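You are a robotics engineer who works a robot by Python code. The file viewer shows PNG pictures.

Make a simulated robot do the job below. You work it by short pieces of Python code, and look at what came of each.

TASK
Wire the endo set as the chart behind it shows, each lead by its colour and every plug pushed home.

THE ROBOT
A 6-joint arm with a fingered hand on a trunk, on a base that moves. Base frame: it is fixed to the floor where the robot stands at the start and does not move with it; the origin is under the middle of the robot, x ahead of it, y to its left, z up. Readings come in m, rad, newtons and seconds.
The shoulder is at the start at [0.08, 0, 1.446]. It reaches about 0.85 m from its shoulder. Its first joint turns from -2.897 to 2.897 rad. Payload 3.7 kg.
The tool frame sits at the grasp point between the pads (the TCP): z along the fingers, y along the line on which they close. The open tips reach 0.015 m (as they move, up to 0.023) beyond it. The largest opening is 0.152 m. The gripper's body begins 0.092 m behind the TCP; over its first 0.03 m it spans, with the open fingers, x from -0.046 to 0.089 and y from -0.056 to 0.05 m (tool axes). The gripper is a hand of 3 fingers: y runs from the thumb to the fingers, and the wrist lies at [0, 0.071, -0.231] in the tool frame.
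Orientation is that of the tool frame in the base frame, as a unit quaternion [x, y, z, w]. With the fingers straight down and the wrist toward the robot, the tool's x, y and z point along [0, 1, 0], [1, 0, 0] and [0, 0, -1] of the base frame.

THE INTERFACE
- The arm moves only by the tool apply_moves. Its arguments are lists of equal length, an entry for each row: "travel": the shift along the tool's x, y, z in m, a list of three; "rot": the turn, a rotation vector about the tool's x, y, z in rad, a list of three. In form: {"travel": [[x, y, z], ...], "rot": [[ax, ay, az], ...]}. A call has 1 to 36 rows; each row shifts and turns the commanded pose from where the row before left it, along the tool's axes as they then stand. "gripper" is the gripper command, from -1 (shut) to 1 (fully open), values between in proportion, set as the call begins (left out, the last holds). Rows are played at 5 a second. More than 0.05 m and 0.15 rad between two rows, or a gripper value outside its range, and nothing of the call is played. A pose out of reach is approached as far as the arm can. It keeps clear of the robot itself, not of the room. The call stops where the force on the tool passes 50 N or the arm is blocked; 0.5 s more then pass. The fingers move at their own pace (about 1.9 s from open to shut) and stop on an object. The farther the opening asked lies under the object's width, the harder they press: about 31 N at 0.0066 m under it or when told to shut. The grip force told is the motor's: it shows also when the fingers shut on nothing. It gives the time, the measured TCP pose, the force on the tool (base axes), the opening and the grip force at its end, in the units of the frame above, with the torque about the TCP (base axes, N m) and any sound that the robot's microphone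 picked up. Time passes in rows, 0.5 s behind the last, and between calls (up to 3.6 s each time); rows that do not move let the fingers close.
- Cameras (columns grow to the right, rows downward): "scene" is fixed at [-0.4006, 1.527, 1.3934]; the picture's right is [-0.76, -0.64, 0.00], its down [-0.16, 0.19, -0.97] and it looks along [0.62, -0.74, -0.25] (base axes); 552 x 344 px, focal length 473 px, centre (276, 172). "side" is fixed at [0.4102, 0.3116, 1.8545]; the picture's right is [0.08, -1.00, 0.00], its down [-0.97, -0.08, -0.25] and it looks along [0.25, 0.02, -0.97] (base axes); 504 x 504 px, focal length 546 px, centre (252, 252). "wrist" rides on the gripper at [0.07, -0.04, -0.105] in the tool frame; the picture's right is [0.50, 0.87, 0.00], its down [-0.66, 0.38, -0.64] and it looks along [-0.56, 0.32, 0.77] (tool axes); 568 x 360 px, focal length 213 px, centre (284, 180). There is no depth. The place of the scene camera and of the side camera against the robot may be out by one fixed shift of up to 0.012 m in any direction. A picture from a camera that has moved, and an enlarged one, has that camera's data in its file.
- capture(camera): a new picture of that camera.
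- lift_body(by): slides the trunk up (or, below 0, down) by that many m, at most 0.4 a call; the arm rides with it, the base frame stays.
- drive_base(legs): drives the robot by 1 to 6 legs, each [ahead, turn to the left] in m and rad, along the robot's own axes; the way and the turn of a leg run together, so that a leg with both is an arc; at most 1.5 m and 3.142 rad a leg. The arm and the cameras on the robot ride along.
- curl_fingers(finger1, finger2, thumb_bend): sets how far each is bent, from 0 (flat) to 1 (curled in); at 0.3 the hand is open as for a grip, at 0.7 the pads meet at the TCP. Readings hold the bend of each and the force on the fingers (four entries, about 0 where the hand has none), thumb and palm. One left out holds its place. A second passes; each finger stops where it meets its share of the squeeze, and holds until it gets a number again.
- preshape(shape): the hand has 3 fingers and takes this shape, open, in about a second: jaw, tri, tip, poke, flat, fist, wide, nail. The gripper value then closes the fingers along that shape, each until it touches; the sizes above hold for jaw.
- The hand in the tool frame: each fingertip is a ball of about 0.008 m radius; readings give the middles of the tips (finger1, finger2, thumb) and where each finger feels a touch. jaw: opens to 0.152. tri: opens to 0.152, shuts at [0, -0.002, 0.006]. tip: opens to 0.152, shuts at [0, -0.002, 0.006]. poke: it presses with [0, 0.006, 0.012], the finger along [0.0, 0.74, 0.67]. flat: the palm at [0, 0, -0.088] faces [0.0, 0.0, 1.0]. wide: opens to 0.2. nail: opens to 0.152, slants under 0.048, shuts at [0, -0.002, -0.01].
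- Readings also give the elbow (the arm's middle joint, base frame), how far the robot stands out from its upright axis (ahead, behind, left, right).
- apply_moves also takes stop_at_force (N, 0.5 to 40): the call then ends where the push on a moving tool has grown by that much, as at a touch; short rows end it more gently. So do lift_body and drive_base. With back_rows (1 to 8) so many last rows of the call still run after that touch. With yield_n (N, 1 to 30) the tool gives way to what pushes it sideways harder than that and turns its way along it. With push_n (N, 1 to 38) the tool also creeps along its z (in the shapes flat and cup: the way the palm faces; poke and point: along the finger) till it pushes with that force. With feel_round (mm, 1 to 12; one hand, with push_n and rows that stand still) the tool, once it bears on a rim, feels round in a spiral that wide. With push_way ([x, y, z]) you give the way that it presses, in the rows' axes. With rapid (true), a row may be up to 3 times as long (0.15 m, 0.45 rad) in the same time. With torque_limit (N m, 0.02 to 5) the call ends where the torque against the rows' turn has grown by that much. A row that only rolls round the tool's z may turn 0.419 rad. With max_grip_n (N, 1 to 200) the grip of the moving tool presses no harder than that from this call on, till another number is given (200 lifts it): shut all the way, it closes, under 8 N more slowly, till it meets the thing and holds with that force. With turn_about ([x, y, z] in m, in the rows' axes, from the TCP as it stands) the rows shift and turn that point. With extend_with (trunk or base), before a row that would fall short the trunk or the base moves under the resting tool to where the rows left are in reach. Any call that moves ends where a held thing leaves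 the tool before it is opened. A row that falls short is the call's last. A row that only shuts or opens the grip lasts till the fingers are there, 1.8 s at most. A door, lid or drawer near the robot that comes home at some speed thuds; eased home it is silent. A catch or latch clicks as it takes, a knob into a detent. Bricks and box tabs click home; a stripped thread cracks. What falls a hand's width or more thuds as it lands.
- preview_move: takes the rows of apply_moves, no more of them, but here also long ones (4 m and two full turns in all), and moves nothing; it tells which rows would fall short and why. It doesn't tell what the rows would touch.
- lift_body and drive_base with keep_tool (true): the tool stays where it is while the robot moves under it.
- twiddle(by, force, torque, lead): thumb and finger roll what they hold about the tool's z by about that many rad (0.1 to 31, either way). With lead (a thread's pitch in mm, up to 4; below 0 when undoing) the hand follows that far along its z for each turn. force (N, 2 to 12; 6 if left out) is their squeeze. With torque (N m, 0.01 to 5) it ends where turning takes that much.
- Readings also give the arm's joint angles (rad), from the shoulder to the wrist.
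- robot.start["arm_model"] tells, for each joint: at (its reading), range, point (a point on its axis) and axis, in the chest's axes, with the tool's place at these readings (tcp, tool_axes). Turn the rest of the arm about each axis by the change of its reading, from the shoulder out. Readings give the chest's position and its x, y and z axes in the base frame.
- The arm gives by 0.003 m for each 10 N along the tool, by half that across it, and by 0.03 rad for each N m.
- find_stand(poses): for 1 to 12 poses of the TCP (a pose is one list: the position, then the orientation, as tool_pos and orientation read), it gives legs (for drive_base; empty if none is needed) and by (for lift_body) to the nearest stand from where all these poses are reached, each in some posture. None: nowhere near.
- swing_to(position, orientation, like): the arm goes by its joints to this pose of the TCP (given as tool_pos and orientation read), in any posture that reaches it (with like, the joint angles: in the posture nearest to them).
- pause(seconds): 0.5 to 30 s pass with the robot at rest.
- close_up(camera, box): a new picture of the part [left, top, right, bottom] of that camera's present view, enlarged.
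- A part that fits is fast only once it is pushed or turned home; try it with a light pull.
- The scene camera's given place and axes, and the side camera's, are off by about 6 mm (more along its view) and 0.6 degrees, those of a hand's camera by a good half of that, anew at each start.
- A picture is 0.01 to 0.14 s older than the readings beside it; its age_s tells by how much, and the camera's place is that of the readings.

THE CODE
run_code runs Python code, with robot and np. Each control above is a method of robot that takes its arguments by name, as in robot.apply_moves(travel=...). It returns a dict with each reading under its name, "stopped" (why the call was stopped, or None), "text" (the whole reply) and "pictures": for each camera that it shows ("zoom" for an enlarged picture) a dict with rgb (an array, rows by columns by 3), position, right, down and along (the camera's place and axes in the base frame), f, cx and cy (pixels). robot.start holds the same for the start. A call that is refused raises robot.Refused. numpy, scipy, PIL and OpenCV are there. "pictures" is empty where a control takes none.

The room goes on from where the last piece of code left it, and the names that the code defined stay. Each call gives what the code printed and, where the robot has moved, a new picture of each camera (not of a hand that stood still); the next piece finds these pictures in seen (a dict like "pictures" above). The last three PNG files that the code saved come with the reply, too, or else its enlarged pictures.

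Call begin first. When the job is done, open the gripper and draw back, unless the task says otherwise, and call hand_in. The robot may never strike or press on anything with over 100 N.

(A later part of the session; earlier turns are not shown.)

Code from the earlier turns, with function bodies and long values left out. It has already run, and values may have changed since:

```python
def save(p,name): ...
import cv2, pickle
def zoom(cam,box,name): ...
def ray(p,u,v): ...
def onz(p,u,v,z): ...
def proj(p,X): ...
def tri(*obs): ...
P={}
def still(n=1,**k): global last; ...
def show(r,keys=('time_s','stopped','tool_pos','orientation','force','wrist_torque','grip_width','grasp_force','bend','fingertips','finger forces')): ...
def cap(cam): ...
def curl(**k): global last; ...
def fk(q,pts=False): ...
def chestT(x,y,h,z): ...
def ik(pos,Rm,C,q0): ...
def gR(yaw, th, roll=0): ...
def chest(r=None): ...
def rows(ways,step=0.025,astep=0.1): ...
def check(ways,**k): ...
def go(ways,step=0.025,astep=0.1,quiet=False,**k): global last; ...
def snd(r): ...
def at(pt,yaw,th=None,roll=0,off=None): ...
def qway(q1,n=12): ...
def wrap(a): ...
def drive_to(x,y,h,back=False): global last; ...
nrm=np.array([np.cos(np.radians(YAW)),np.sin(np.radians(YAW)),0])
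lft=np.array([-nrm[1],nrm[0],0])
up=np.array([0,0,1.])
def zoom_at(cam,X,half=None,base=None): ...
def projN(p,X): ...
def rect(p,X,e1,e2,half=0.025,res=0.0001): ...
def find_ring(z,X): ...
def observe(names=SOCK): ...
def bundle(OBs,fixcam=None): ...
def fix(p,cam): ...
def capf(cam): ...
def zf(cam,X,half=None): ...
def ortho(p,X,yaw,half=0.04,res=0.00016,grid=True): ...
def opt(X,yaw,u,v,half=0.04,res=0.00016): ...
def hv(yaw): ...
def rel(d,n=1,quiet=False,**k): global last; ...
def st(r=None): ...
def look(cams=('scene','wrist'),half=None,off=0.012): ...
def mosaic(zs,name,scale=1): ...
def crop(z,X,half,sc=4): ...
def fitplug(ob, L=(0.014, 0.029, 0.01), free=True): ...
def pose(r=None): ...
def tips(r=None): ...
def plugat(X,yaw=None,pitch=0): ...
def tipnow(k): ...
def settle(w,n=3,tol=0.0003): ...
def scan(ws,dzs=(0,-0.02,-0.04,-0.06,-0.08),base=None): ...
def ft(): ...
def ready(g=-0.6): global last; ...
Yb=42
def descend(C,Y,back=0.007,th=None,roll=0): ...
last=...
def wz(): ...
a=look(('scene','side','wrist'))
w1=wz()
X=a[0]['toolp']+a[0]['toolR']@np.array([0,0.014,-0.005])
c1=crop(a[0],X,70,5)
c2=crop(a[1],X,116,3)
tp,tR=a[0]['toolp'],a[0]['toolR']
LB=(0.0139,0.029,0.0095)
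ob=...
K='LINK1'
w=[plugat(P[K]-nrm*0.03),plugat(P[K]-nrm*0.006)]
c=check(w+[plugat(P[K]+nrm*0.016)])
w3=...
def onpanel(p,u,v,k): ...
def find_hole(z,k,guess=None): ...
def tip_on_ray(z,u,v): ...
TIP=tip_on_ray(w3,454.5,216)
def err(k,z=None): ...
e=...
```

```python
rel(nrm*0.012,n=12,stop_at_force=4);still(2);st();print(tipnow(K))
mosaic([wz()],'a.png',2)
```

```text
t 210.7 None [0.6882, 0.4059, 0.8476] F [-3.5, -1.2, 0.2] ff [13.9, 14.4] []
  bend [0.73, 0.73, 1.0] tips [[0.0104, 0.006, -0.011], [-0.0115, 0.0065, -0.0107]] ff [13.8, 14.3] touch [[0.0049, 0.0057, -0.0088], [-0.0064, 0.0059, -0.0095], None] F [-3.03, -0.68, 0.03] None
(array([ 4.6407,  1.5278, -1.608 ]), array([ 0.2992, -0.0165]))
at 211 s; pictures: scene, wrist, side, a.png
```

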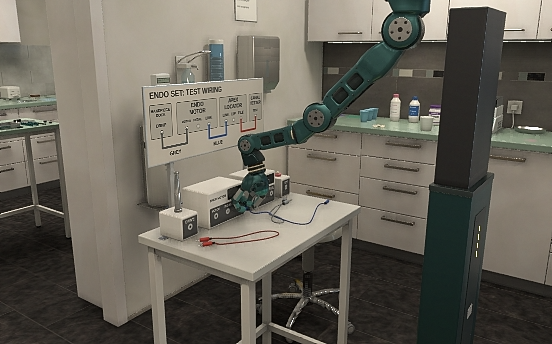

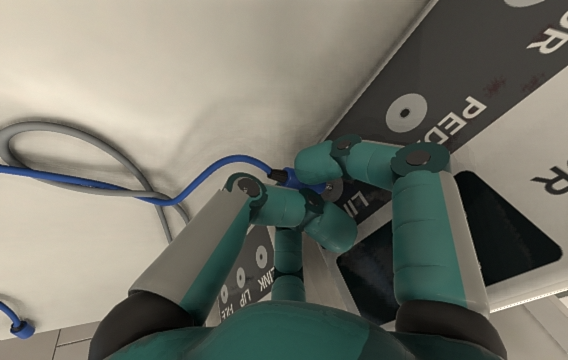

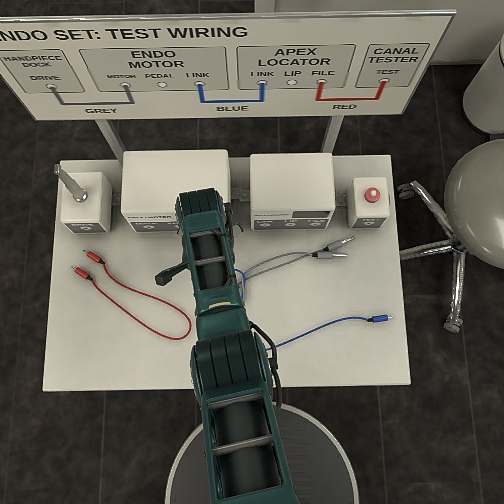

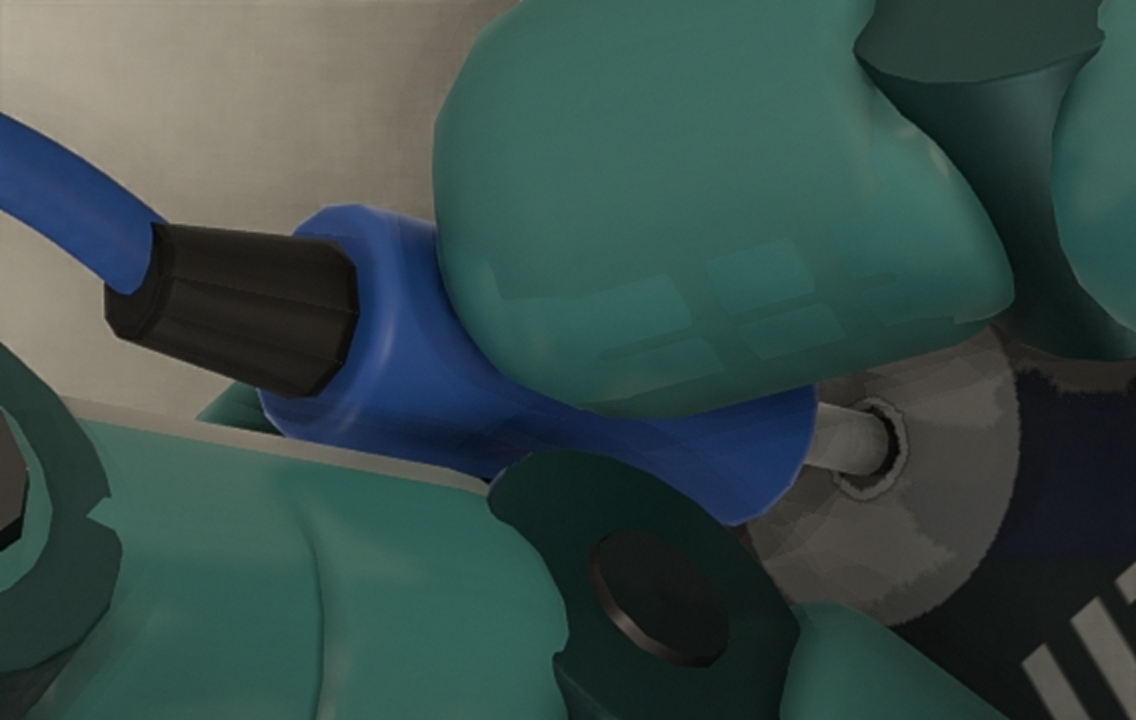

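```python
rel(-lft*0.001+up*0.001,quiet=True)
rel(nrm*0.012,n=12,stop_at_force=12);print(last['text']);still(2);st();print(last['finger forces'],tipnow(K))
mosaic([wz()],'a.png',2);z=zf('scene',P[K]);mosaic([crop(z,P[K]-nrm*0.015,100,4)],'b.png')
```

```text
t 214.8 stopped in row 12: the force on the tool changed by as much as was asked; the commanded pose now lies on the row's line, as far along as the tool got [0.6938, 0.4043, 0.8455] F [-7.3, -1.6, 4.0] ff [19.4, 20.0] []
time_s: 214.8
tool_pos: [0.6938, 0.4043, 0.8455]
orientation: [0.653, 0.734, 0.139, 0.125]
force: [-7.3, -1.6, 4.0]
wrist_torque: [0.01, -0.14, -0.01]
grip_width: 0.0235
grasp_force: 19.8
shape: fingers
bend: [0.74, 0.74, 1.0]
finger forces: [19.4, 20.0, 0.0, 0.0, 0.1, 0.1]
fingertips: [[0.0112, 0.0061, -0.0119], [-0.0109, 0.0062, -0.0118], [0.0006, 0.0288, -0.0412]]
touch: [[0.0064, 0.0058, -0.0092], [-0.0059, 0.0058, -0.011], -]
joint angles: [-0.23, 0.71, 0.0, 0.501, 0.054, -1.532, 0.171]
elbow: [0.4556, 0.3346, 1.2106]
joints allow a turn about the tool's z of: [2.618, -3.142]
trunk travel left (down, up): [-0.806, 0.034]
robot x, y, heading: [0.1335, 0.2591, 0.07]
stands out: [0.6, 0.268, 0.304, 0.304]
chest position: [0.1331, 0.2545, 1.4455]
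chest axes: [[0.9976, 0.0694, 0.002], [-0.0694, 0.9976, 0.0003], [-0.0019, -0.0004, 1.0]]
stopped in row 12: the force on the tool changed by as much as was asked; the commanded pose now lies on the row's line, as far along as the tool got
  bend [0.74, 0.74, 1.0] tips [[0.0112, 0.0061, -0.0119], [-0.0109, 0.0062, -0.0118]] ff [19.5, 19.9] touch [[0.0063, 0.0062, -0.0105], [-0.0061, 0.0058, -0.0109], None] F [-7.53, -1.25, 4.64] None
[19.5, 19.9, 0.0, 0.1, 0.0, 0.0] (array([ 8.0313, -0.09  , -3.7317]), array([ 0.3509, -0.3569]))
at 215 s; pictures: scene, wrist, side, a.png, b.png
```

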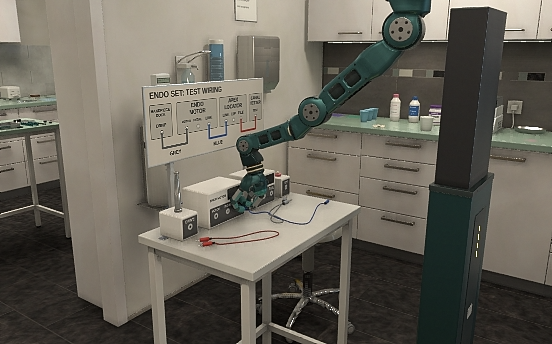

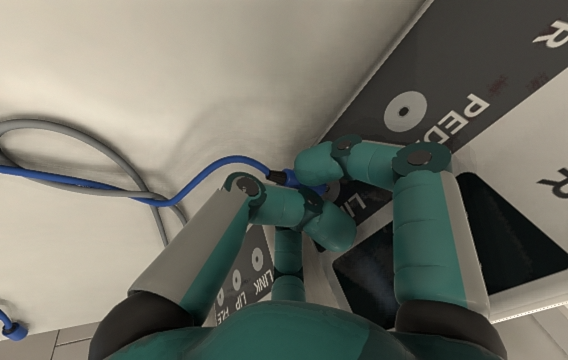

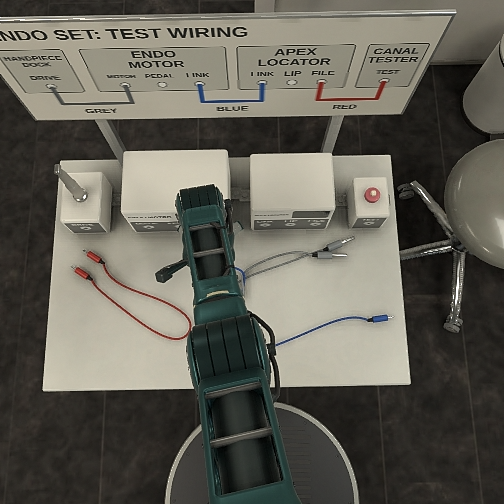

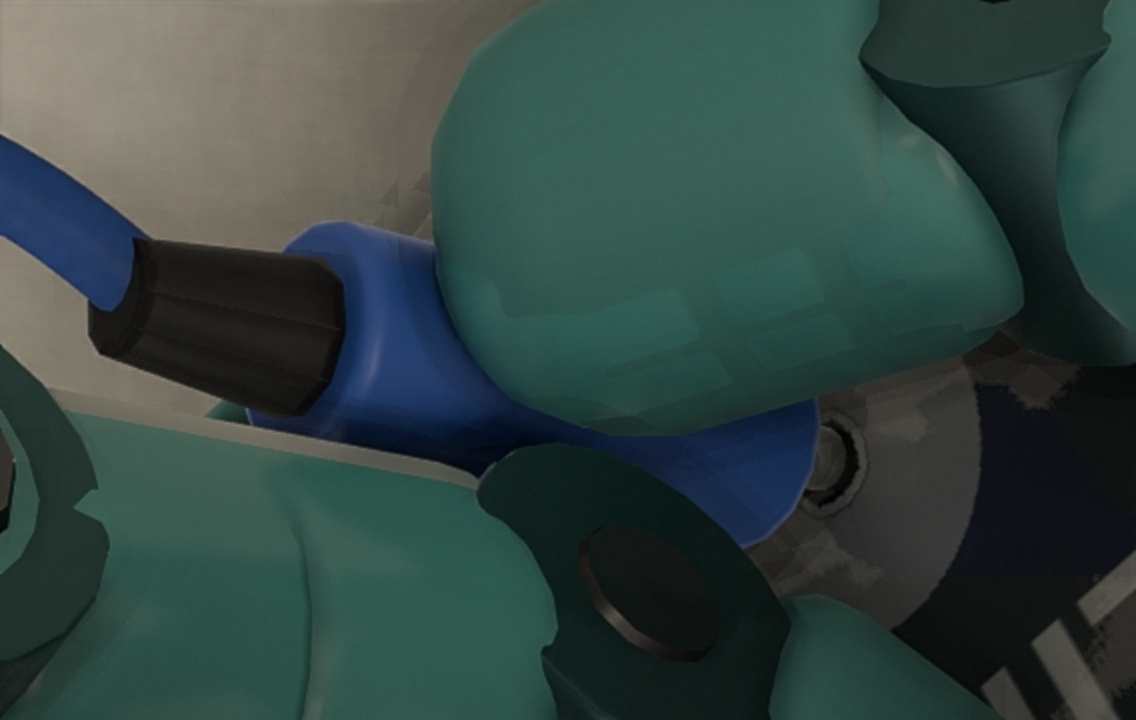

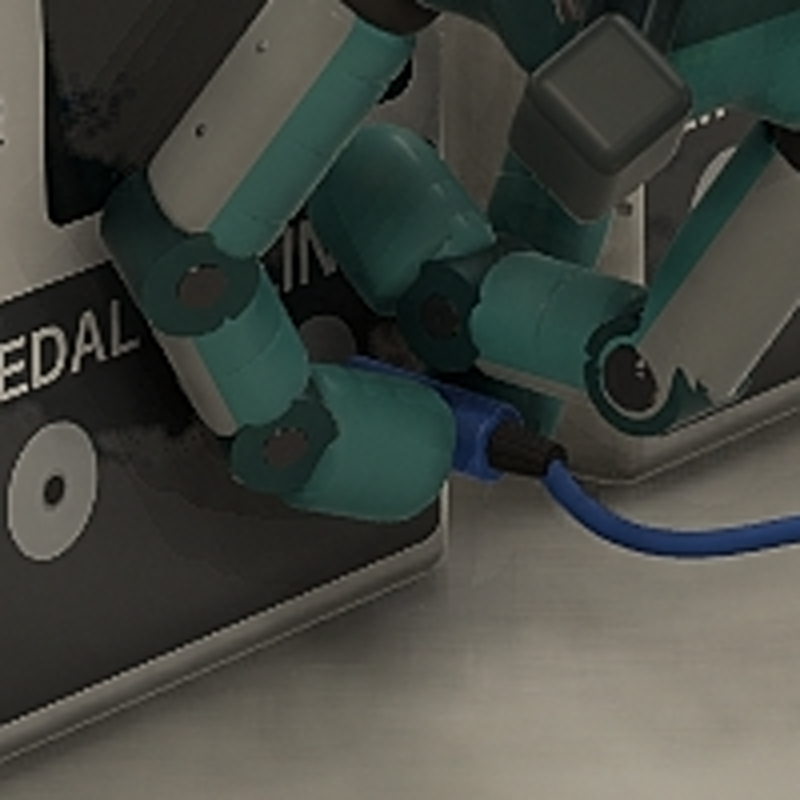

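```python
def fvec():
    F=np.array(last.get('mean force',last['force']));return np.array([F@nrm,F@lft,F[2]])
def rep(k):
    e,an=tipnow(k);print('t',last['time_s'],'tip',e.round(1),'F',fvec().round(1),'ff',last['finger forces'][:3],last['stopped'],snd(last));return e
def step(d,n=2,**k):
    global last
    p,M=pose();t=(M.T@np.array(d,float)/n).tolist()
    last=robot.apply_moves(travel=[t]*n+[[0,0,0]]*2,rot=[[0,0,0]]*(n+2),**k);return last
step(up*0.003);rep(K)
step(up*0.001+nrm*0.002);rep(K)
mosaic([wz()],'a.png',2)
```

```text
t 216.2 tip [ 9.6  0.5 -2.9] F [-5.3  0.2  1. ] ff [18.4, 17.7, 0.1] None []
t 217.1 tip [ 9.1  1.1 -2.1] F [-6.8 -0.6 -0.9] ff [19.1, 18.3, 0.0] None []
at 217 s; pictures: scene, wrist, side, a.png
```

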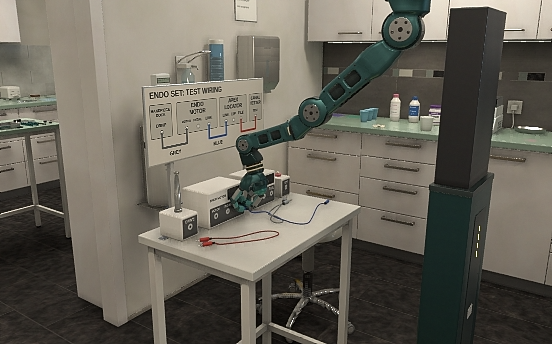

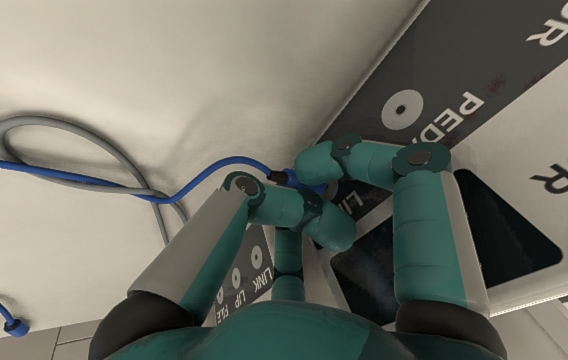

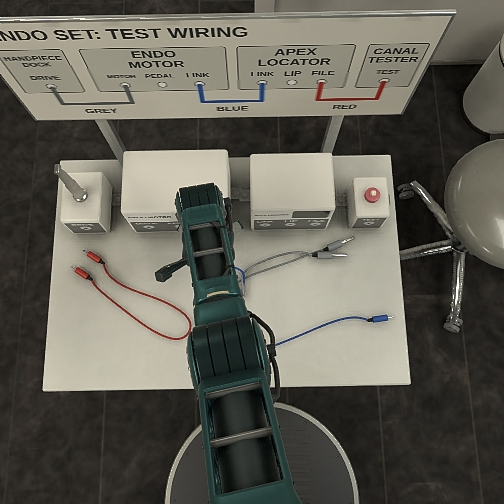

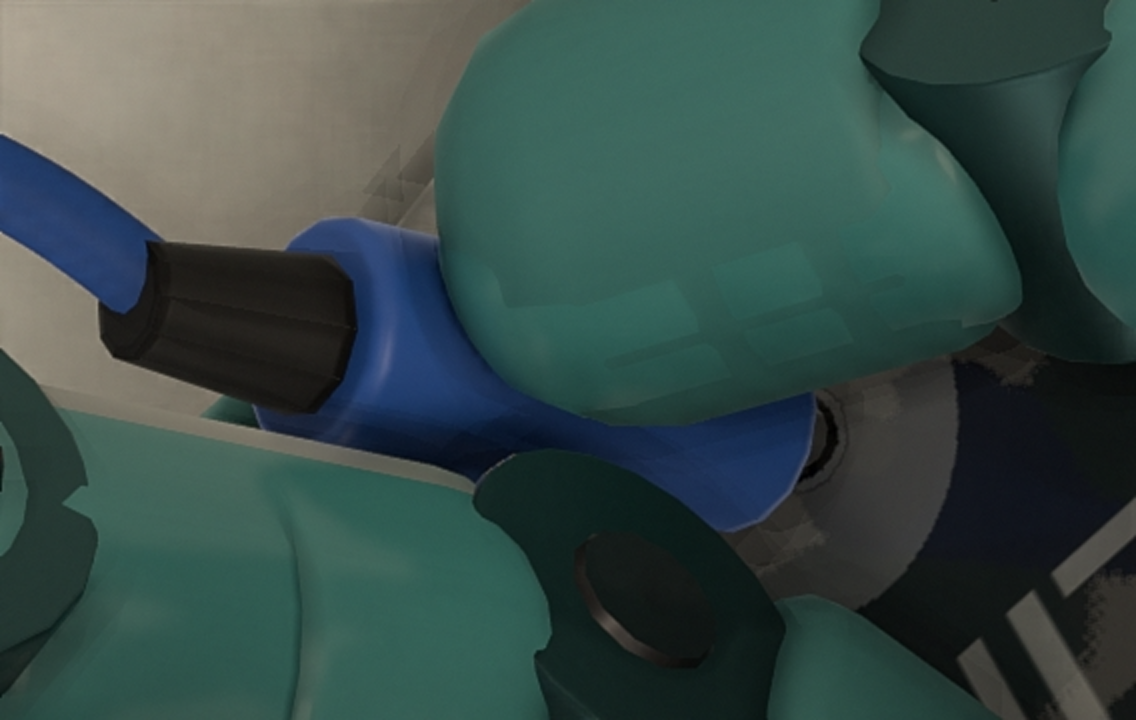

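```python
def pushin(k,fmax=18,nmax=8,dmax=0.016,st_=0.002):
    for i in range(nmax):
        F=fvec()
        if -F[0]>fmax: break
        c=lft*np.clip(F[1]*0.0003,-0.001,0.001)+up*np.clip(F[2]*0.0004+0.0003,-0.001,0.0015)
        step(nrm*st_+c);e=rep(k)
        if last['stopped'] or e[0]>dmax*1000 or min(last['finger forces'][:2])<3: break
pushin(K);st();print(last['text'])
mosaic([wz()],'a.png',2);z=zf('scene',P[K]);mosaic([crop(z,P[K]-nrm*0.015,100,4)],'b.png')
```

```text
t 218.0 tip [ 9.8  1.3 -2.2] F [-9.8 -0.7 -0.2] ff [18.9, 18.4, 0.0] None []
t 219.1 tip [10.2 -0.5 -2.6] F [-13.5  -0.2   1.8] ff [21.8, 20.8, 0.0] None []
t 219.9 tip [10.9  0.4 -2.4] F [-14.8   0.2   0.4] ff [22.9, 21.6, 0.0] None []
t 220.8 tip [14.2  1.2 -2.8] F [-13.3   0.4   0.5] ff [21.6, 23.0, 0.1] None ['heard: snap']
t 221.7 tip [14.4  1.  -2.9] F [-15.    1.1  -0.9] ff [22.8, 25.5, 0.1] None []
t 222.6 tip [14.1 -0.9 -2.2] F [-14.4   1.4  -2.6] ff [23.8, 24.6, 0.0] None []
t 223.1 tip [14.1 -0.9 -2.1] F [-15.1   0.3  -1.5] ff [23.8, 25.1, 0.0] None ['out of reach, approached as far as the arm can: row 2 (row 2: the arm is stretched; short by 0.003 m and 0.0 rad)']
t 224.0 tip [14.8 -0.7 -1.8] F [-16.2   1.3  -0.9] ff [24.1, 26.5, 0.1] None []
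  bend [0.74, 0.74, 1.0] tips [[0.011, 0.0073, -0.0115], [-0.011, 0.006, -0.011]] ff [24.1, 26.5] touch [[0.0048, 0.0067, -0.0095], [-0.0057, 0.0057, -0.0086], None] F [-16.24, -0.24, -0.92] None
time_s: 224.0
tool_pos: [0.6983, 0.4037, 0.8484]
orientation: [0.655, 0.733, 0.135, 0.124]
force: [-16.4, -0.4, -0.5]
mean force: [-16.24, -0.24, -0.92]
wrist_torque: [0.03, -0.26, -0.19]
grip_width: 0.0252
grasp_force: 25.5
shape: fingers
bend: [0.74, 0.74, 1.0]
finger forces: [24.1, 26.5, 0.1, 0.0, 0.0, 0.0]
fingertips: [[0.011, 0.0073, -0.0115], [-0.011, 0.006, -0.011], [0.0001, 0.0282, -0.0435]]
touch: [[0.0048, 0.0067, -0.0095], [-0.0057, 0.0057, -0.0086], -]
joint angles: [-0.227, 0.859, 0.0, 0.188, 0.056, -1.377, 0.164]
elbow: [0.4851, 0.3411, 1.2512]
joints allow a turn about the tool's z of: [0.349, 0.0]
trunk travel left (down, up): [-0.806, 0.034]
robot x, y, heading: [0.1333, 0.2591, 0.07]
stands out: [0.607, 0.268, 0.304, 0.304]
chest position: [0.1327, 0.2554, 1.4463]
chest axes: [[0.9976, 0.0696, 0.0027], [-0.0696, 0.9976, 0.0], [-0.0026, -0.0001, 1.0]]
at 224 s; pictures: scene, wrist, side, a.png, b.png
```

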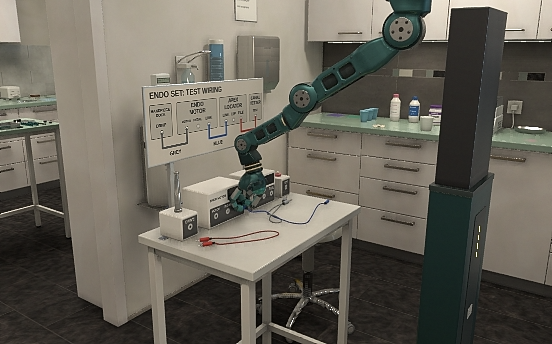

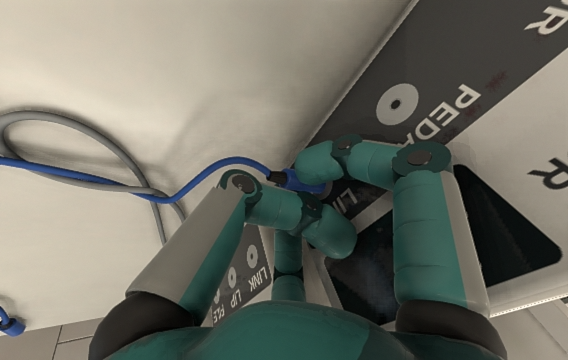

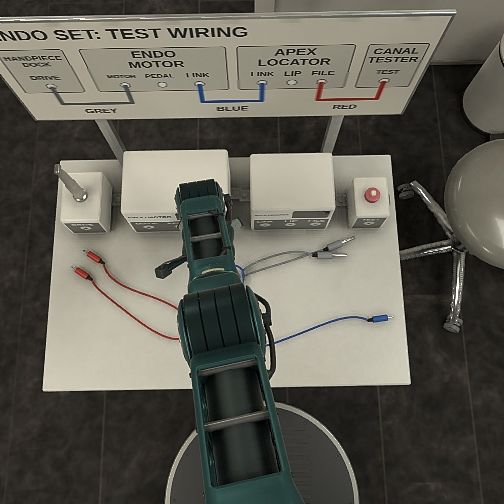

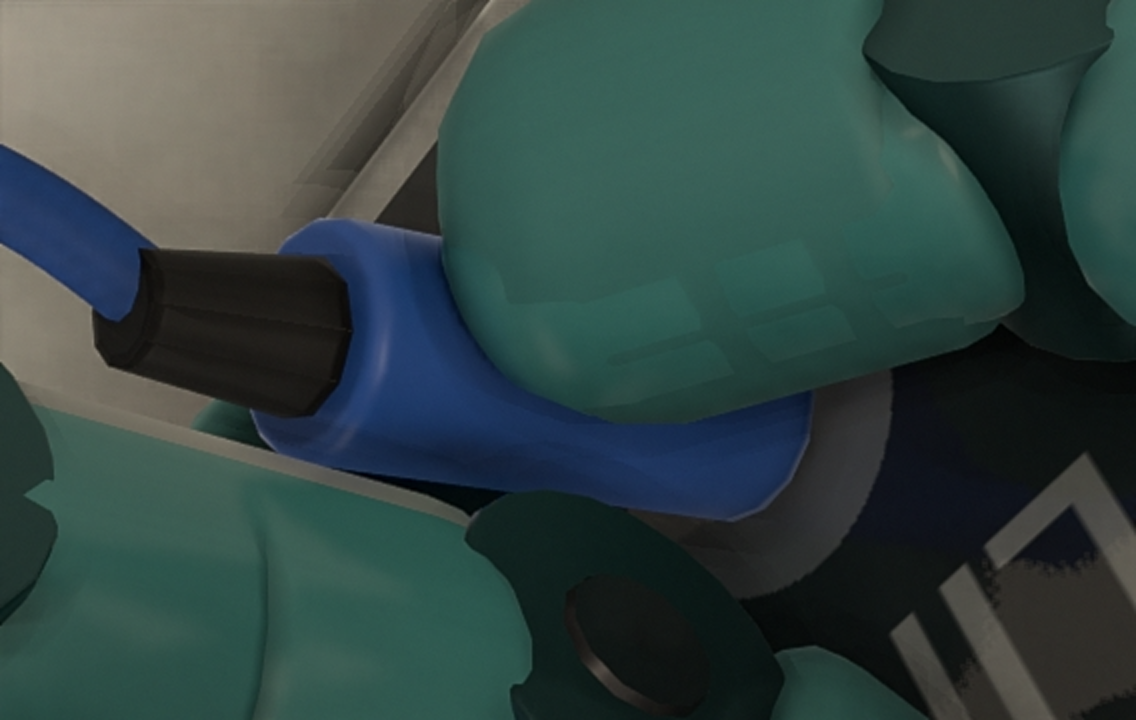

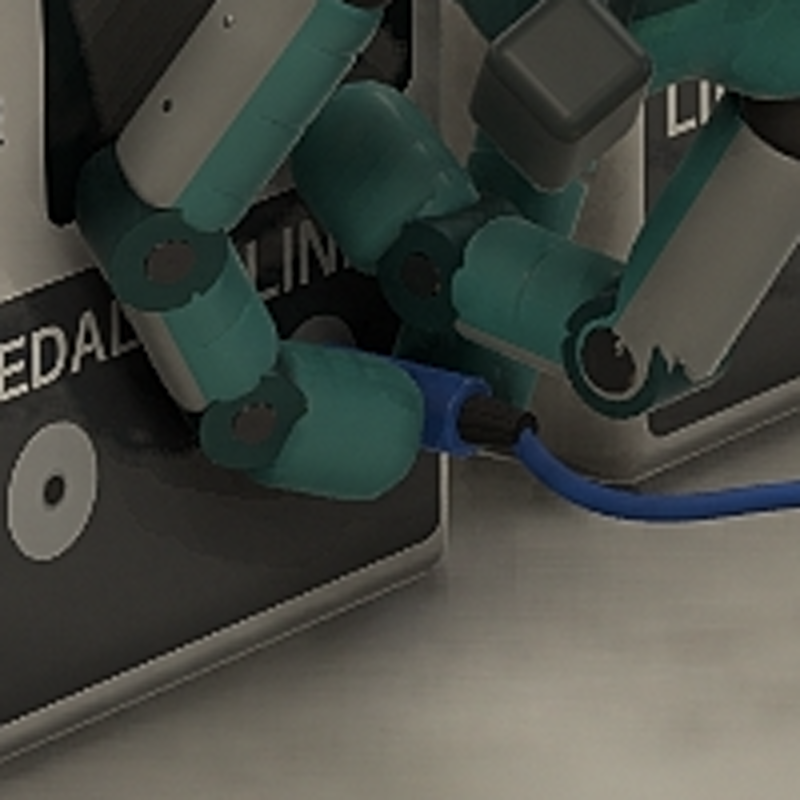

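```python
def unload(k,target=0.0,n=8):
    for i in range(n):
        F=fvec()
        if abs(F[0]-target)<1.2 and abs(F[1])<2 and abs(F[2])<2: break
        step(nrm*np.clip((F[0]-target)*0.00035,-0.004,0.002)+lft*np.clip(F[1]*0.0003,-0.001,0.001)+up*np.clip(F[2]*0.0003,-0.001,0.001));rep(k)
unload(K);print('pull');unload(K,3.5,4);print('relax');unload(K)
```

```text
t 224.9 tip [14.7 -0.6 -1.6] F [-11.3  -0.3  -0.4] ff [21.4, 23.1, 0.1] None []
t 225.8 tip [13.9  0.8 -0.2] F [-4.1  0.3 -3. ] ff [16.9, 17.6, 0.0] None []
t 227.1 tip [14.1 -0.7 -0.9] F [-2.8  1.1 -0.9] ff [15.1, 13.8, 0.0] None []
t 228.4 tip [14.  -0.4 -1.3] F [-1.8  0.  -0.3] ff [14.1, 14.2, 0.1] None []
t 229.3 tip [13.2  0.4 -1. ] F [ 0.6 -0.8 -2.1] ff [13.4, 15.0, 0.0] None []
t 230.2 tip [13.3  0.4 -1.2] F [ 0.7 -1.2 -1.4] ff [13.5, 14.4, 0.1] None []
pull
t 231.1 tip [13.3  0.3 -1.3] F [ 3.   0.9 -0.4] ff [13.8, 12.7, 0.1] None []
relax
t 232.2 tip [13.6 -0.  -1.2] F [ 1.6 -0.6  0.6] ff [13.1, 12.7, 0.0] None []
t 233.0 tip [13.6 -0.  -1.3] F [ 0.5 -0.1  0.4] ff [13.0, 13.4, 0.0] None []
at 233 s; pictures: scene, wrist, side
```

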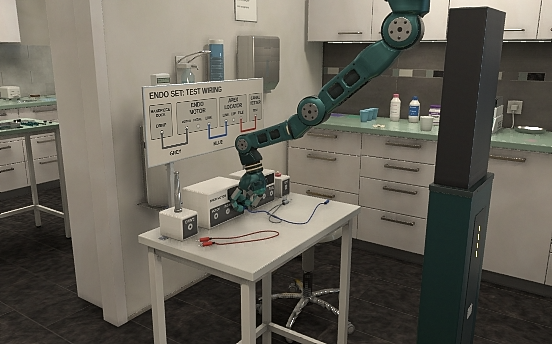

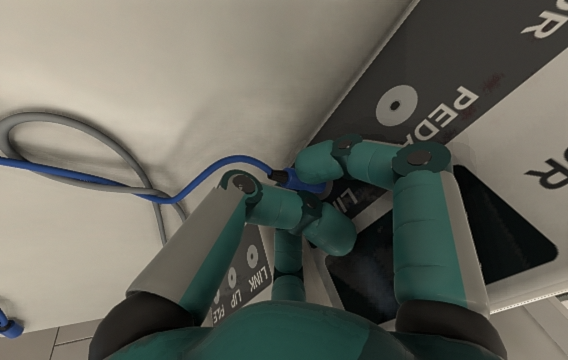

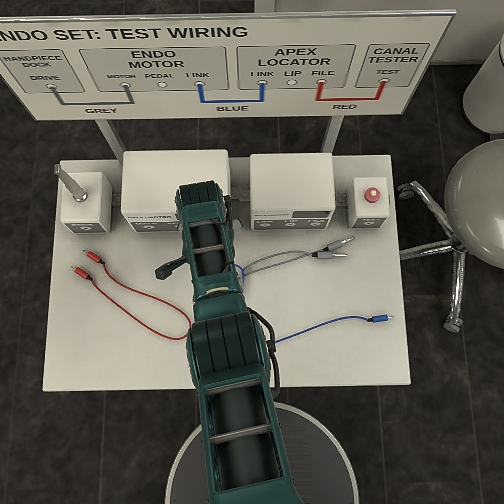

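```python
def release(k):
    still(1,max_grip_n=3);curl(finger1=0.55,finger2=0.55);st()
    for i in range(4):
        if abs(last['fingertips'][0][0])>0.0145 and abs(last['fingertips'][1][0])>0.0145 and max(last['finger forces'][:2])<1.0: break
        still(1);st()
    else: return False
    rel(-nrm*0.008+up*0.002,n=2,stop_at_force=5);st()
    if last['stopped']: return False
    rel(-nrm*0.02+up*0.03,n=4,stop_at_force=5);st()
    return True
if release(K):
    w=[at([0.63,0.36,0.91],0,35)];print(check(w));go(w)
z=zf('scene',P[K]);mosaic([crop(z,P[K]-nrm*0.015,100,4)],'b.png');mosaic([zf('wrist',P[K]-nrm*0.01,60),zf('side',P[K]-nrm*0.01)],'a.png')
```

```text
bend [0.69, 0.71, 1.0] tips [[0.0169, 0.0101, -0.007], [-0.0138, 0.0082, -0.0075]] ff [1.6, 1.4] touch [[0.035, 0.0283, -0.0118], [-0.0338, 0.0284, -0.011], None] F [-1.38, 0.1, 0.61] None
  bend [0.68, 0.7, 1.0] tips [[0.0179, 0.0097, -0.0056], [-0.0147, 0.0087, -0.0066]] ff [1.7, 1.7] touch [[0.0354, 0.0286, -0.0114], [-0.0339, 0.0286, -0.0113], None] F [-3.46, 0.07, 0.0] None
  bend [0.68, 0.7, 1.0] tips [[0.0179, 0.0097, -0.0056], [-0.0156, 0.0082, -0.0079]] ff [2.2, 1.5] touch [[0.0372, 0.0304, -0.0105], [-0.0349, 0.0281, -0.0107], None] F [-3.89, -0.05, -0.1] None
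  bend [0.68, 0.7, 1.0] tips [[0.0178, 0.0114, -0.006], [-0.0156, 0.0082, -0.0079]] ff [2.1, 1.5] touch [[0.0374, 0.03, -0.0105], [-0.0353, 0.0278, -0.0114], None] F [-3.85, -0.71, -0.4] None
  bend [0.68, 0.7, 1.0] tips [[0.0178, 0.0114, -0.006], [-0.0156, 0.0082, -0.0079]] ff [2.1, 1.5] touch [[0.0368, 0.03, -0.0106], [-0.0345, 0.0278, -0.0109], None] F [-3.57, -0.98, -0.14] None
at 236 s; pictures: scene, wrist, side, b.png, a.png
```

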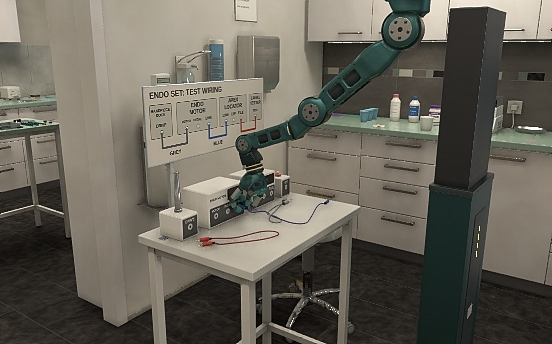

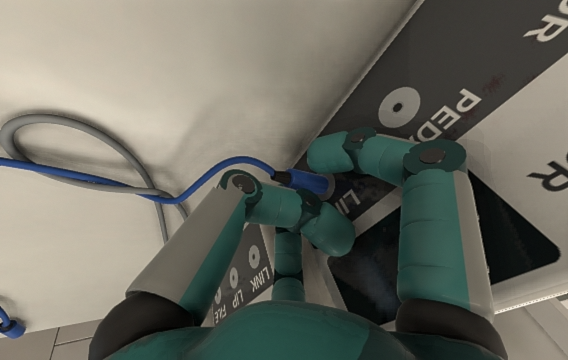

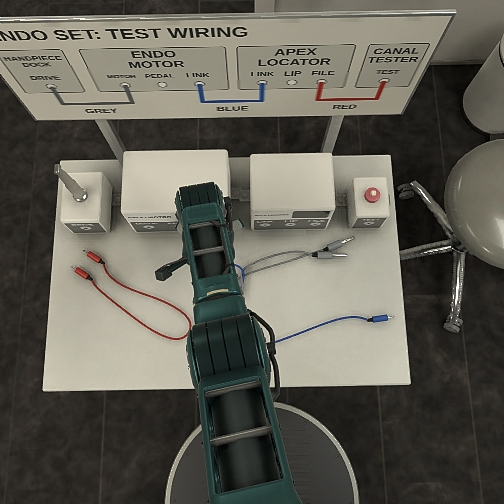

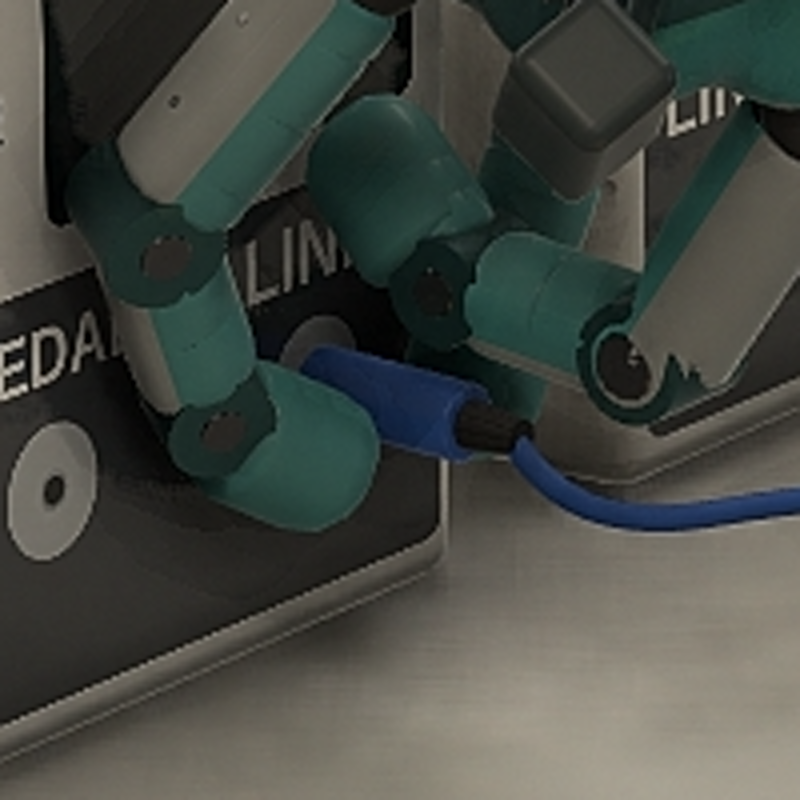

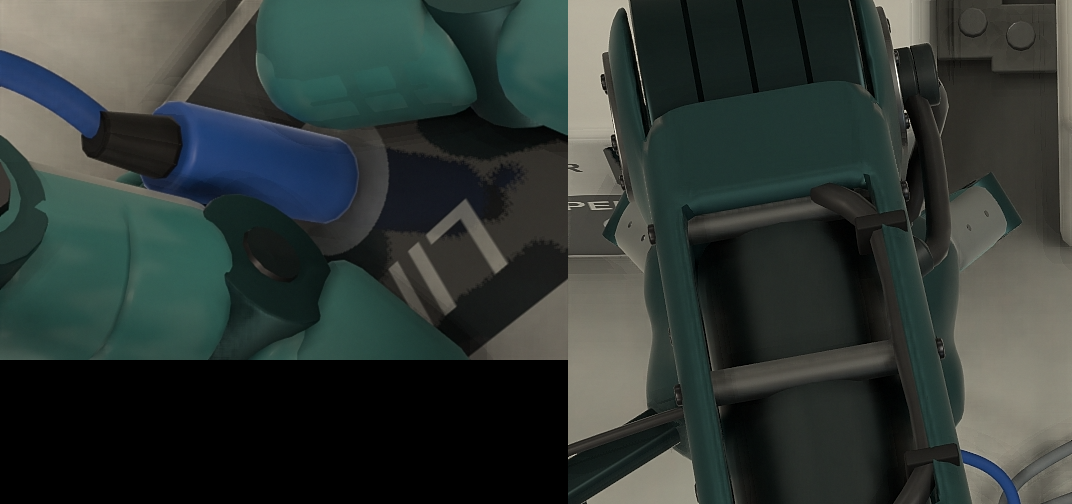

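```python
def retreat():
    rel(-nrm*0.008+up*0.001,n=2,stop_at_force=7);st()
    if last['stopped']: return False
    rel(-nrm*0.022+up*0.03,n=4,stop_at_force=5);st()
    return not last['stopped']
def release(k):
    still(1,max_grip_n=3);curl(finger1=0.55,finger2=0.55);st()
    for i in range(4):
        if last['fingertips'][0][0]-last['fingertips'][1][0]>0.030: break
        still(1);st()
    else: return False
    return retreat()
if retreat():
    w=[at([0.64,0.38,0.905],0,35),at([0.60,0.12,0.90],-70,28)];print(check(w));go(w)
z=zf('scene',P[K]);mosaic([crop(z,P[K]-nrm*0.015,100,3),zf('side',P[K]-nrm*0.01)],'b.png');mosaic([zf('side',[0.6,0.27,0.82],100),zf('scene',[0.6,0.27,0.82],50)],'a.png',1.5)
```

```text
t 237.3 stopped in row 2: the held thing left the tool; the commanded pose is now the measured one [0.6918, 0.4037, 0.8504] F [1.0, -0.1, -0.3] ff [0.0, 0.1] ['stopped in row 2: the held thing left the tool; the commanded pose is now the measured one']
  bend [0.64, 0.66, 1.0] tips [[0.022, 0.0128, -0.003], [-0.0202, 0.0117, -0.0053]] ff [0.0, 0.1] touch None F [1.0, -0.1, -0.3] stopped in row 2: the held thing left the tool; the commanded pose is now the measured one
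at 237 s; pictures: scene, wrist, side, b.png, a.png
```

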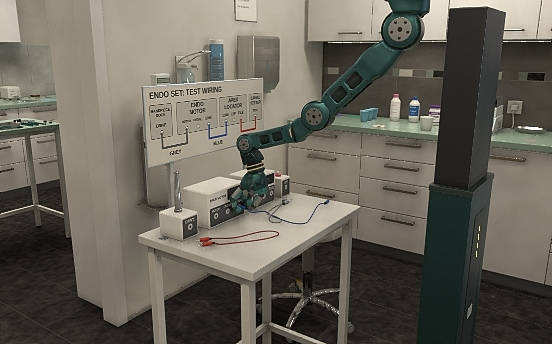

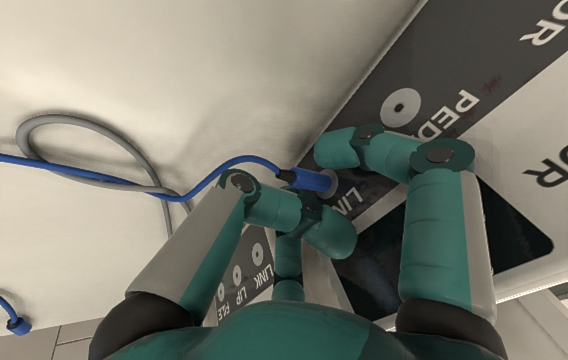

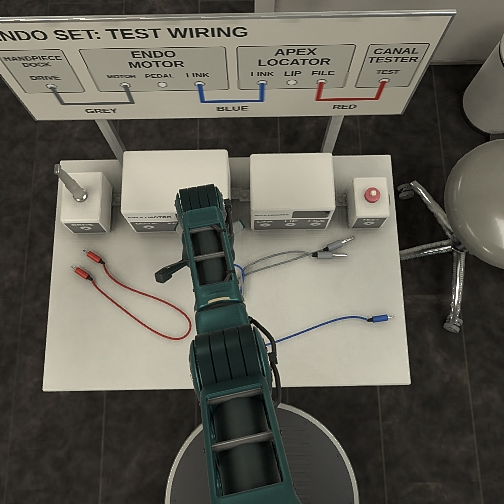

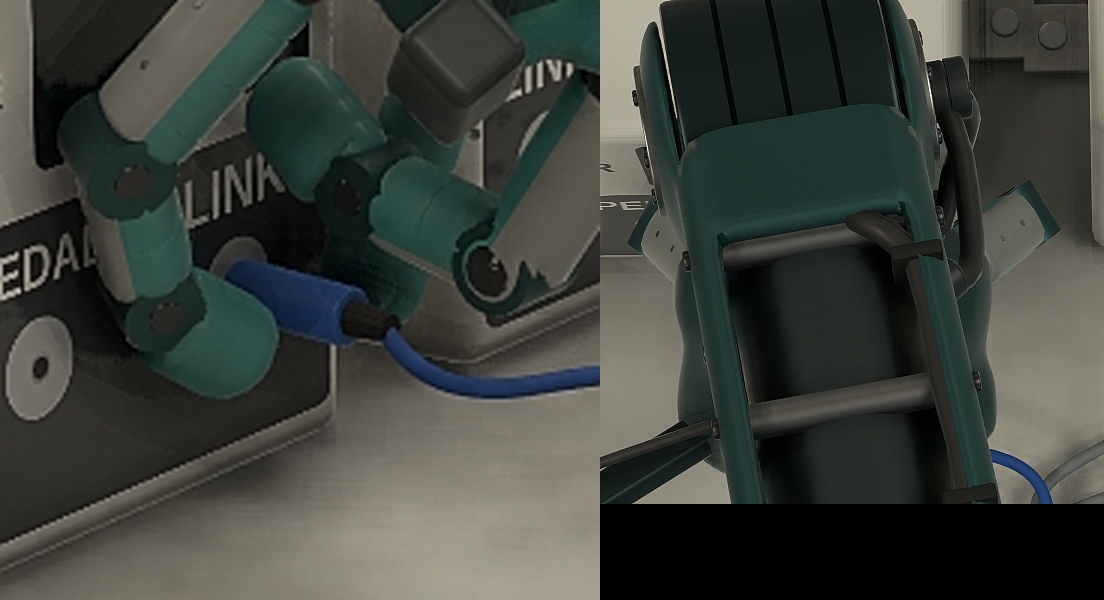

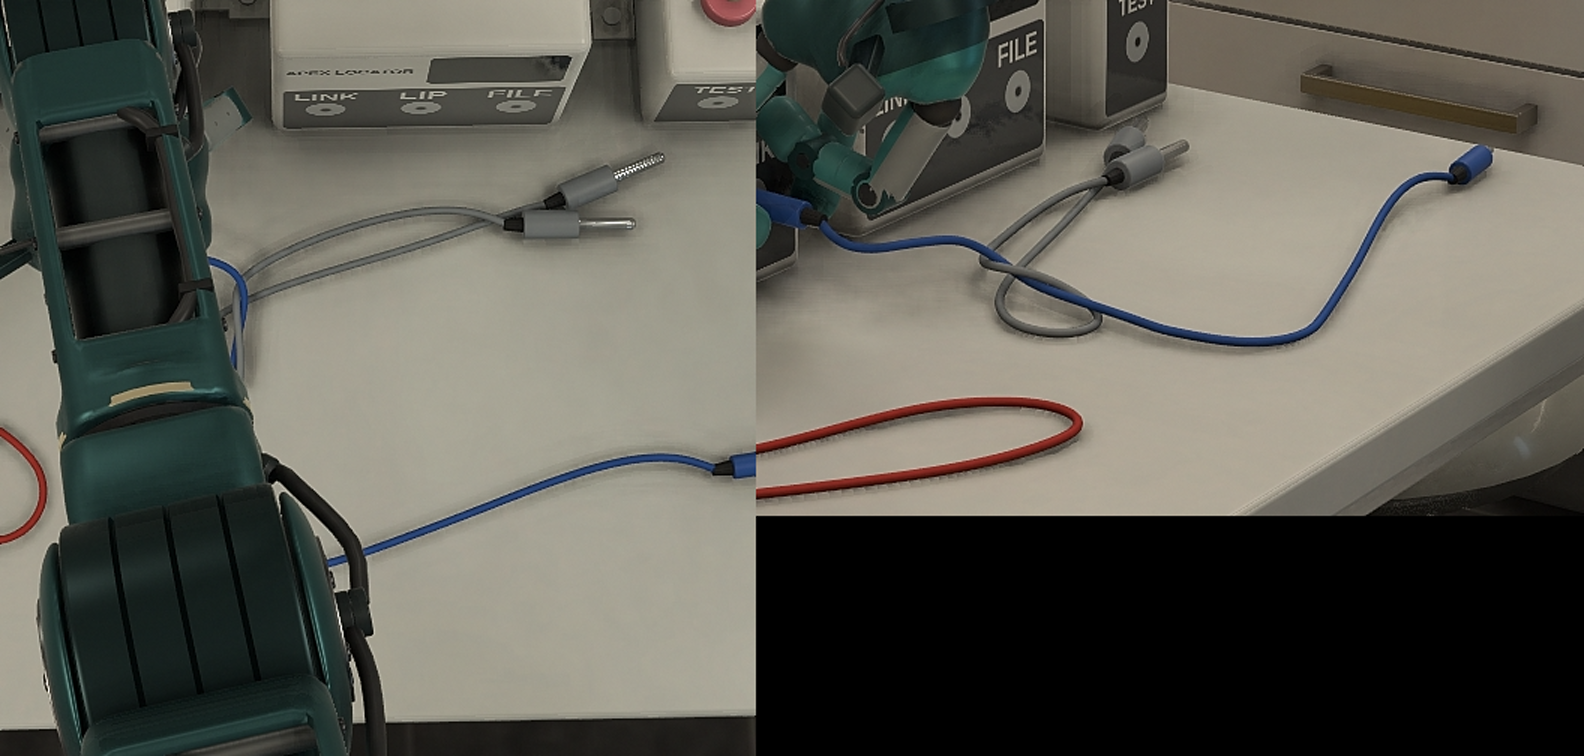

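```python
def retreat():
    rel(-nrm*0.008+up*0.001,n=2,stop_at_force=7);st()
    if last['stopped'] and 'left the tool' not in last['stopped']: return False
    rel(-nrm*0.022+up*0.03,n=4,stop_at_force=5);st()
    return not last['stopped']
rel(-nrm*0.022+up*0.03,n=4,stop_at_force=5);st()
w=[at([0.64,0.38,0.905],0,35),at([0.60,0.40,0.91],10,42)];print(check(w));go(w)
z=zf('scene',P[K]);Xg=np.array([0.675,0.155,0.825])
zs=zf('side',Xg,50);zc=zf('scene',Xg)
mosaic([crop(z,P[K]-nrm*0.015,100,3),zf('wrist',P[K]-nrm*0.01,60)],'b.png');mosaic([ortho(zs,Xg,0,half=0.08,res=0.0002)],'a.png')
```

```text
t 239.2 None [0.6696, 0.4024, 0.8814] F [-0.3, 0.2, -0.4] ff [0.1, 0.1] []
  bend [0.62, 0.62, 1.0] tips [[0.024, 0.014, 0.0002], [-0.0237, 0.0148, -0.0011]] ff [0.1, 0.1] touch None F [-0.3, 0.2, -0.4] None
(np.float64(0.0), array([-0.33,  0.03,  0.  ,  1.7 , -0.01, -1.7 ,  0.22]))
t 241.0 stop None pos [0.6013 0.401  0.8944] err mm [-0.9  0.6 -1.5] deg [-0.1  -0.09  0.07] F [-0.5, 0.3, -0.3] q [-0.333, 0.033, 0.0, 1.698, -0.01, -1.696, 0.227] chest z 1.4459 []
at 241 s; pictures: scene, wrist, side, b.png, a.png
```

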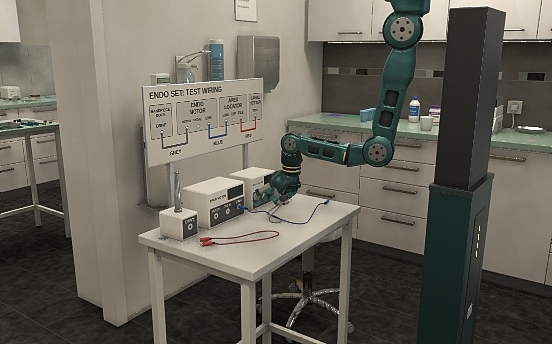

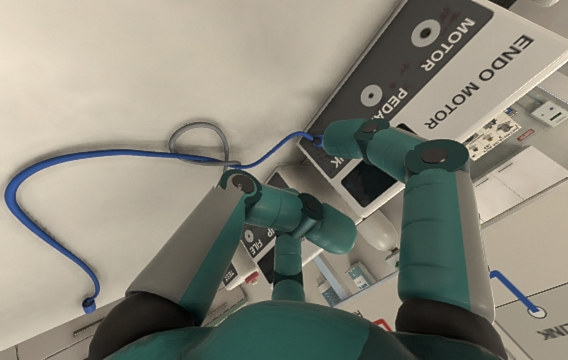

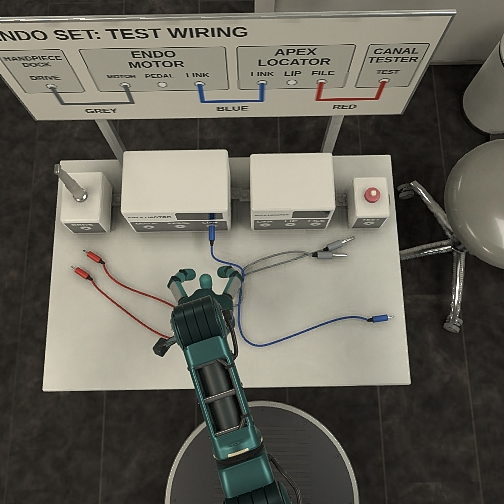

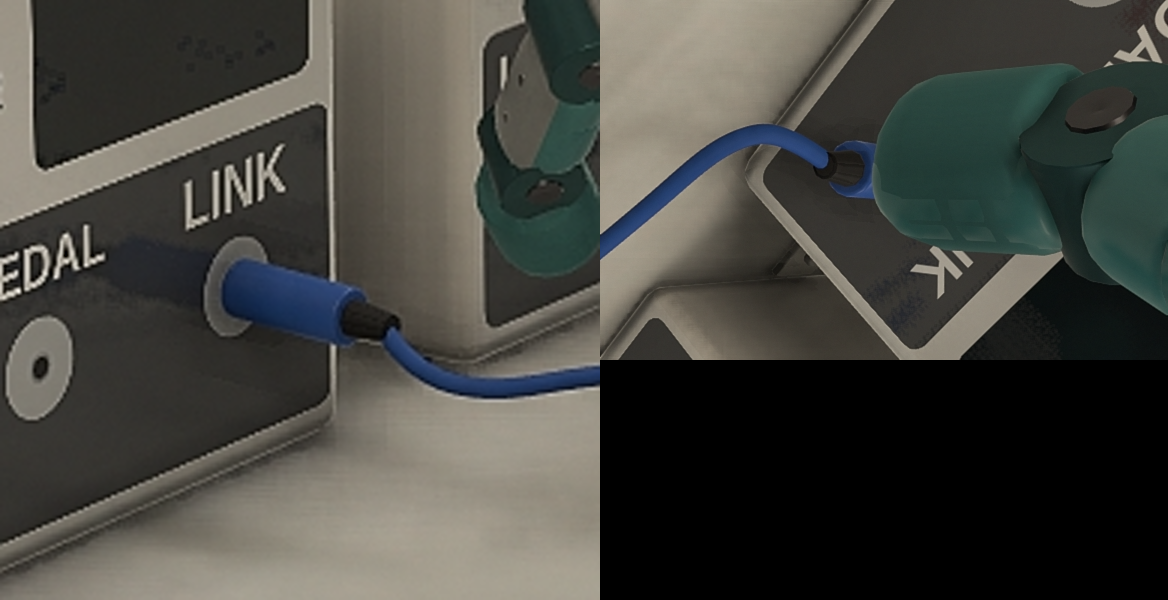

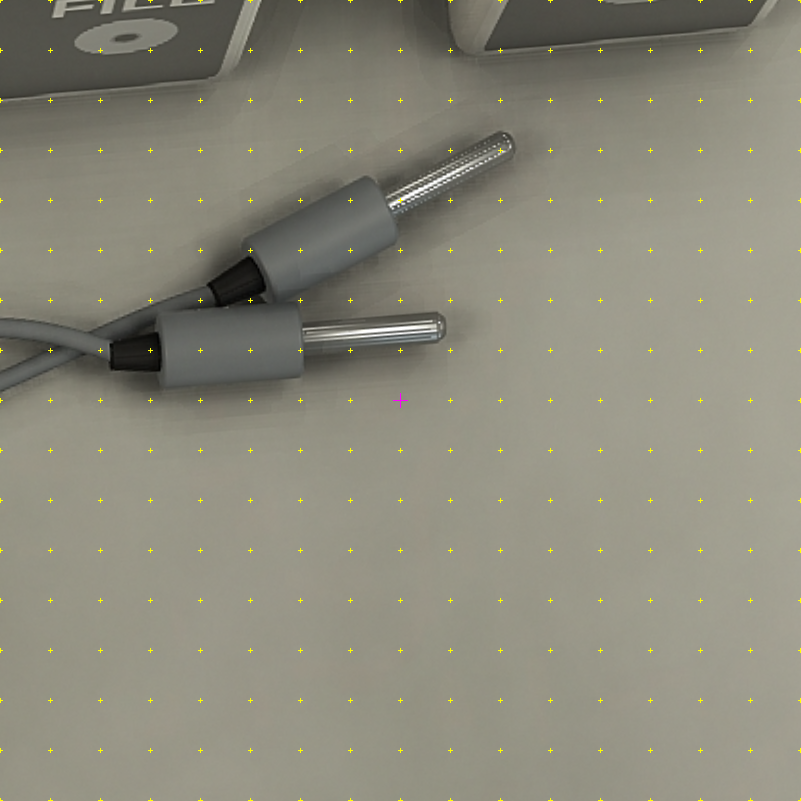

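```python
ZT=0.8183
still(1,max_grip_n=200);curl(finger1=0.6,finger2=0.6);curl(finger1=0.71,finger2=0.71);ft()
BL=np.mean(np.array(last['fingertips'][:2]),0);print(BL)
def bat(x,y,z,yaw=5.6,th=30): return at([x,y,z],yaw,th,off=BL)
w=[bat(0.66,0.30,0.895,0,33),bat(0.69,0.16,0.88),bat(0.706,0.144,0.85)]
path=[bat(0.706,0.144,0.832),bat(0.692,0.150,0.832),bat(0.685,0.170,0.832),bat(0.675,0.19,0.832),bat(0.645,0.2,0.832)]
print(check(w),check(w+path))
if check(w+path)[0]<0.001:
    go(w,step=0.02);settle(w[-1],n=2,tol=0.0008)
    go(path[:1],step=0.002,stop_at_force=2.5);still(2);st();print(tips())
mosaic([zf('wrist',[0.7,0.16,0.825],80),zf('scene',[0.7,0.16,0.825])],'a.png',1.4)
```

```text
243.5 [0.7, 0.7, 1.0] [[0.0068, 0.0041, 0.0054], [-0.0064, 0.0044, 0.0055]] [0.0, 0.0]
[0.0002 0.0043 0.0054]
(np.float64(0.0), array([ 0.35,  0.5 ,  0.  ,  0.91, -0.06, -1.58, -0.37])) (np.float64(0.0), array([ 0.25,  0.24,  0.  ,  1.25, -0.05, -1.67, -0.28]))
t 247.3 stop None pos [0.7003 0.1444 0.8532] err mm [0.6 1.3 0.7] deg [ 0.04 -0.27 -0.06] F [-0.4, 0.2, 0.0] q [0.349, 0.499, 0.0, 0.915, -0.063, -1.571, -0.37] chest z 1.4459 []
t 251.0 stop None pos [0.7008 0.1403 0.8347] err mm [ 1.1 -2.8  0.1] deg [ 0.08  0.22 -0.14] F [-0.3, 0.0, 0.2] q [0.356, 0.538, 0.0, 0.773, -0.066, -1.475, -0.372] chest z 1.4459 []
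  bend [0.7, 0.7, 1.0] tips [[0.0068, 0.0041, 0.0054], [-0.0064, 0.0044, 0.0055]] ff [0.1, 0.0] touch None F [0.18, -0.36, -0.03] None
[[0.7062 0.1477 0.8322]
 [0.7078 0.1346 0.8322]
 [0.7068 0.1412 0.8851]]
at 252 s; pictures: scene, wrist, side, a.png
```

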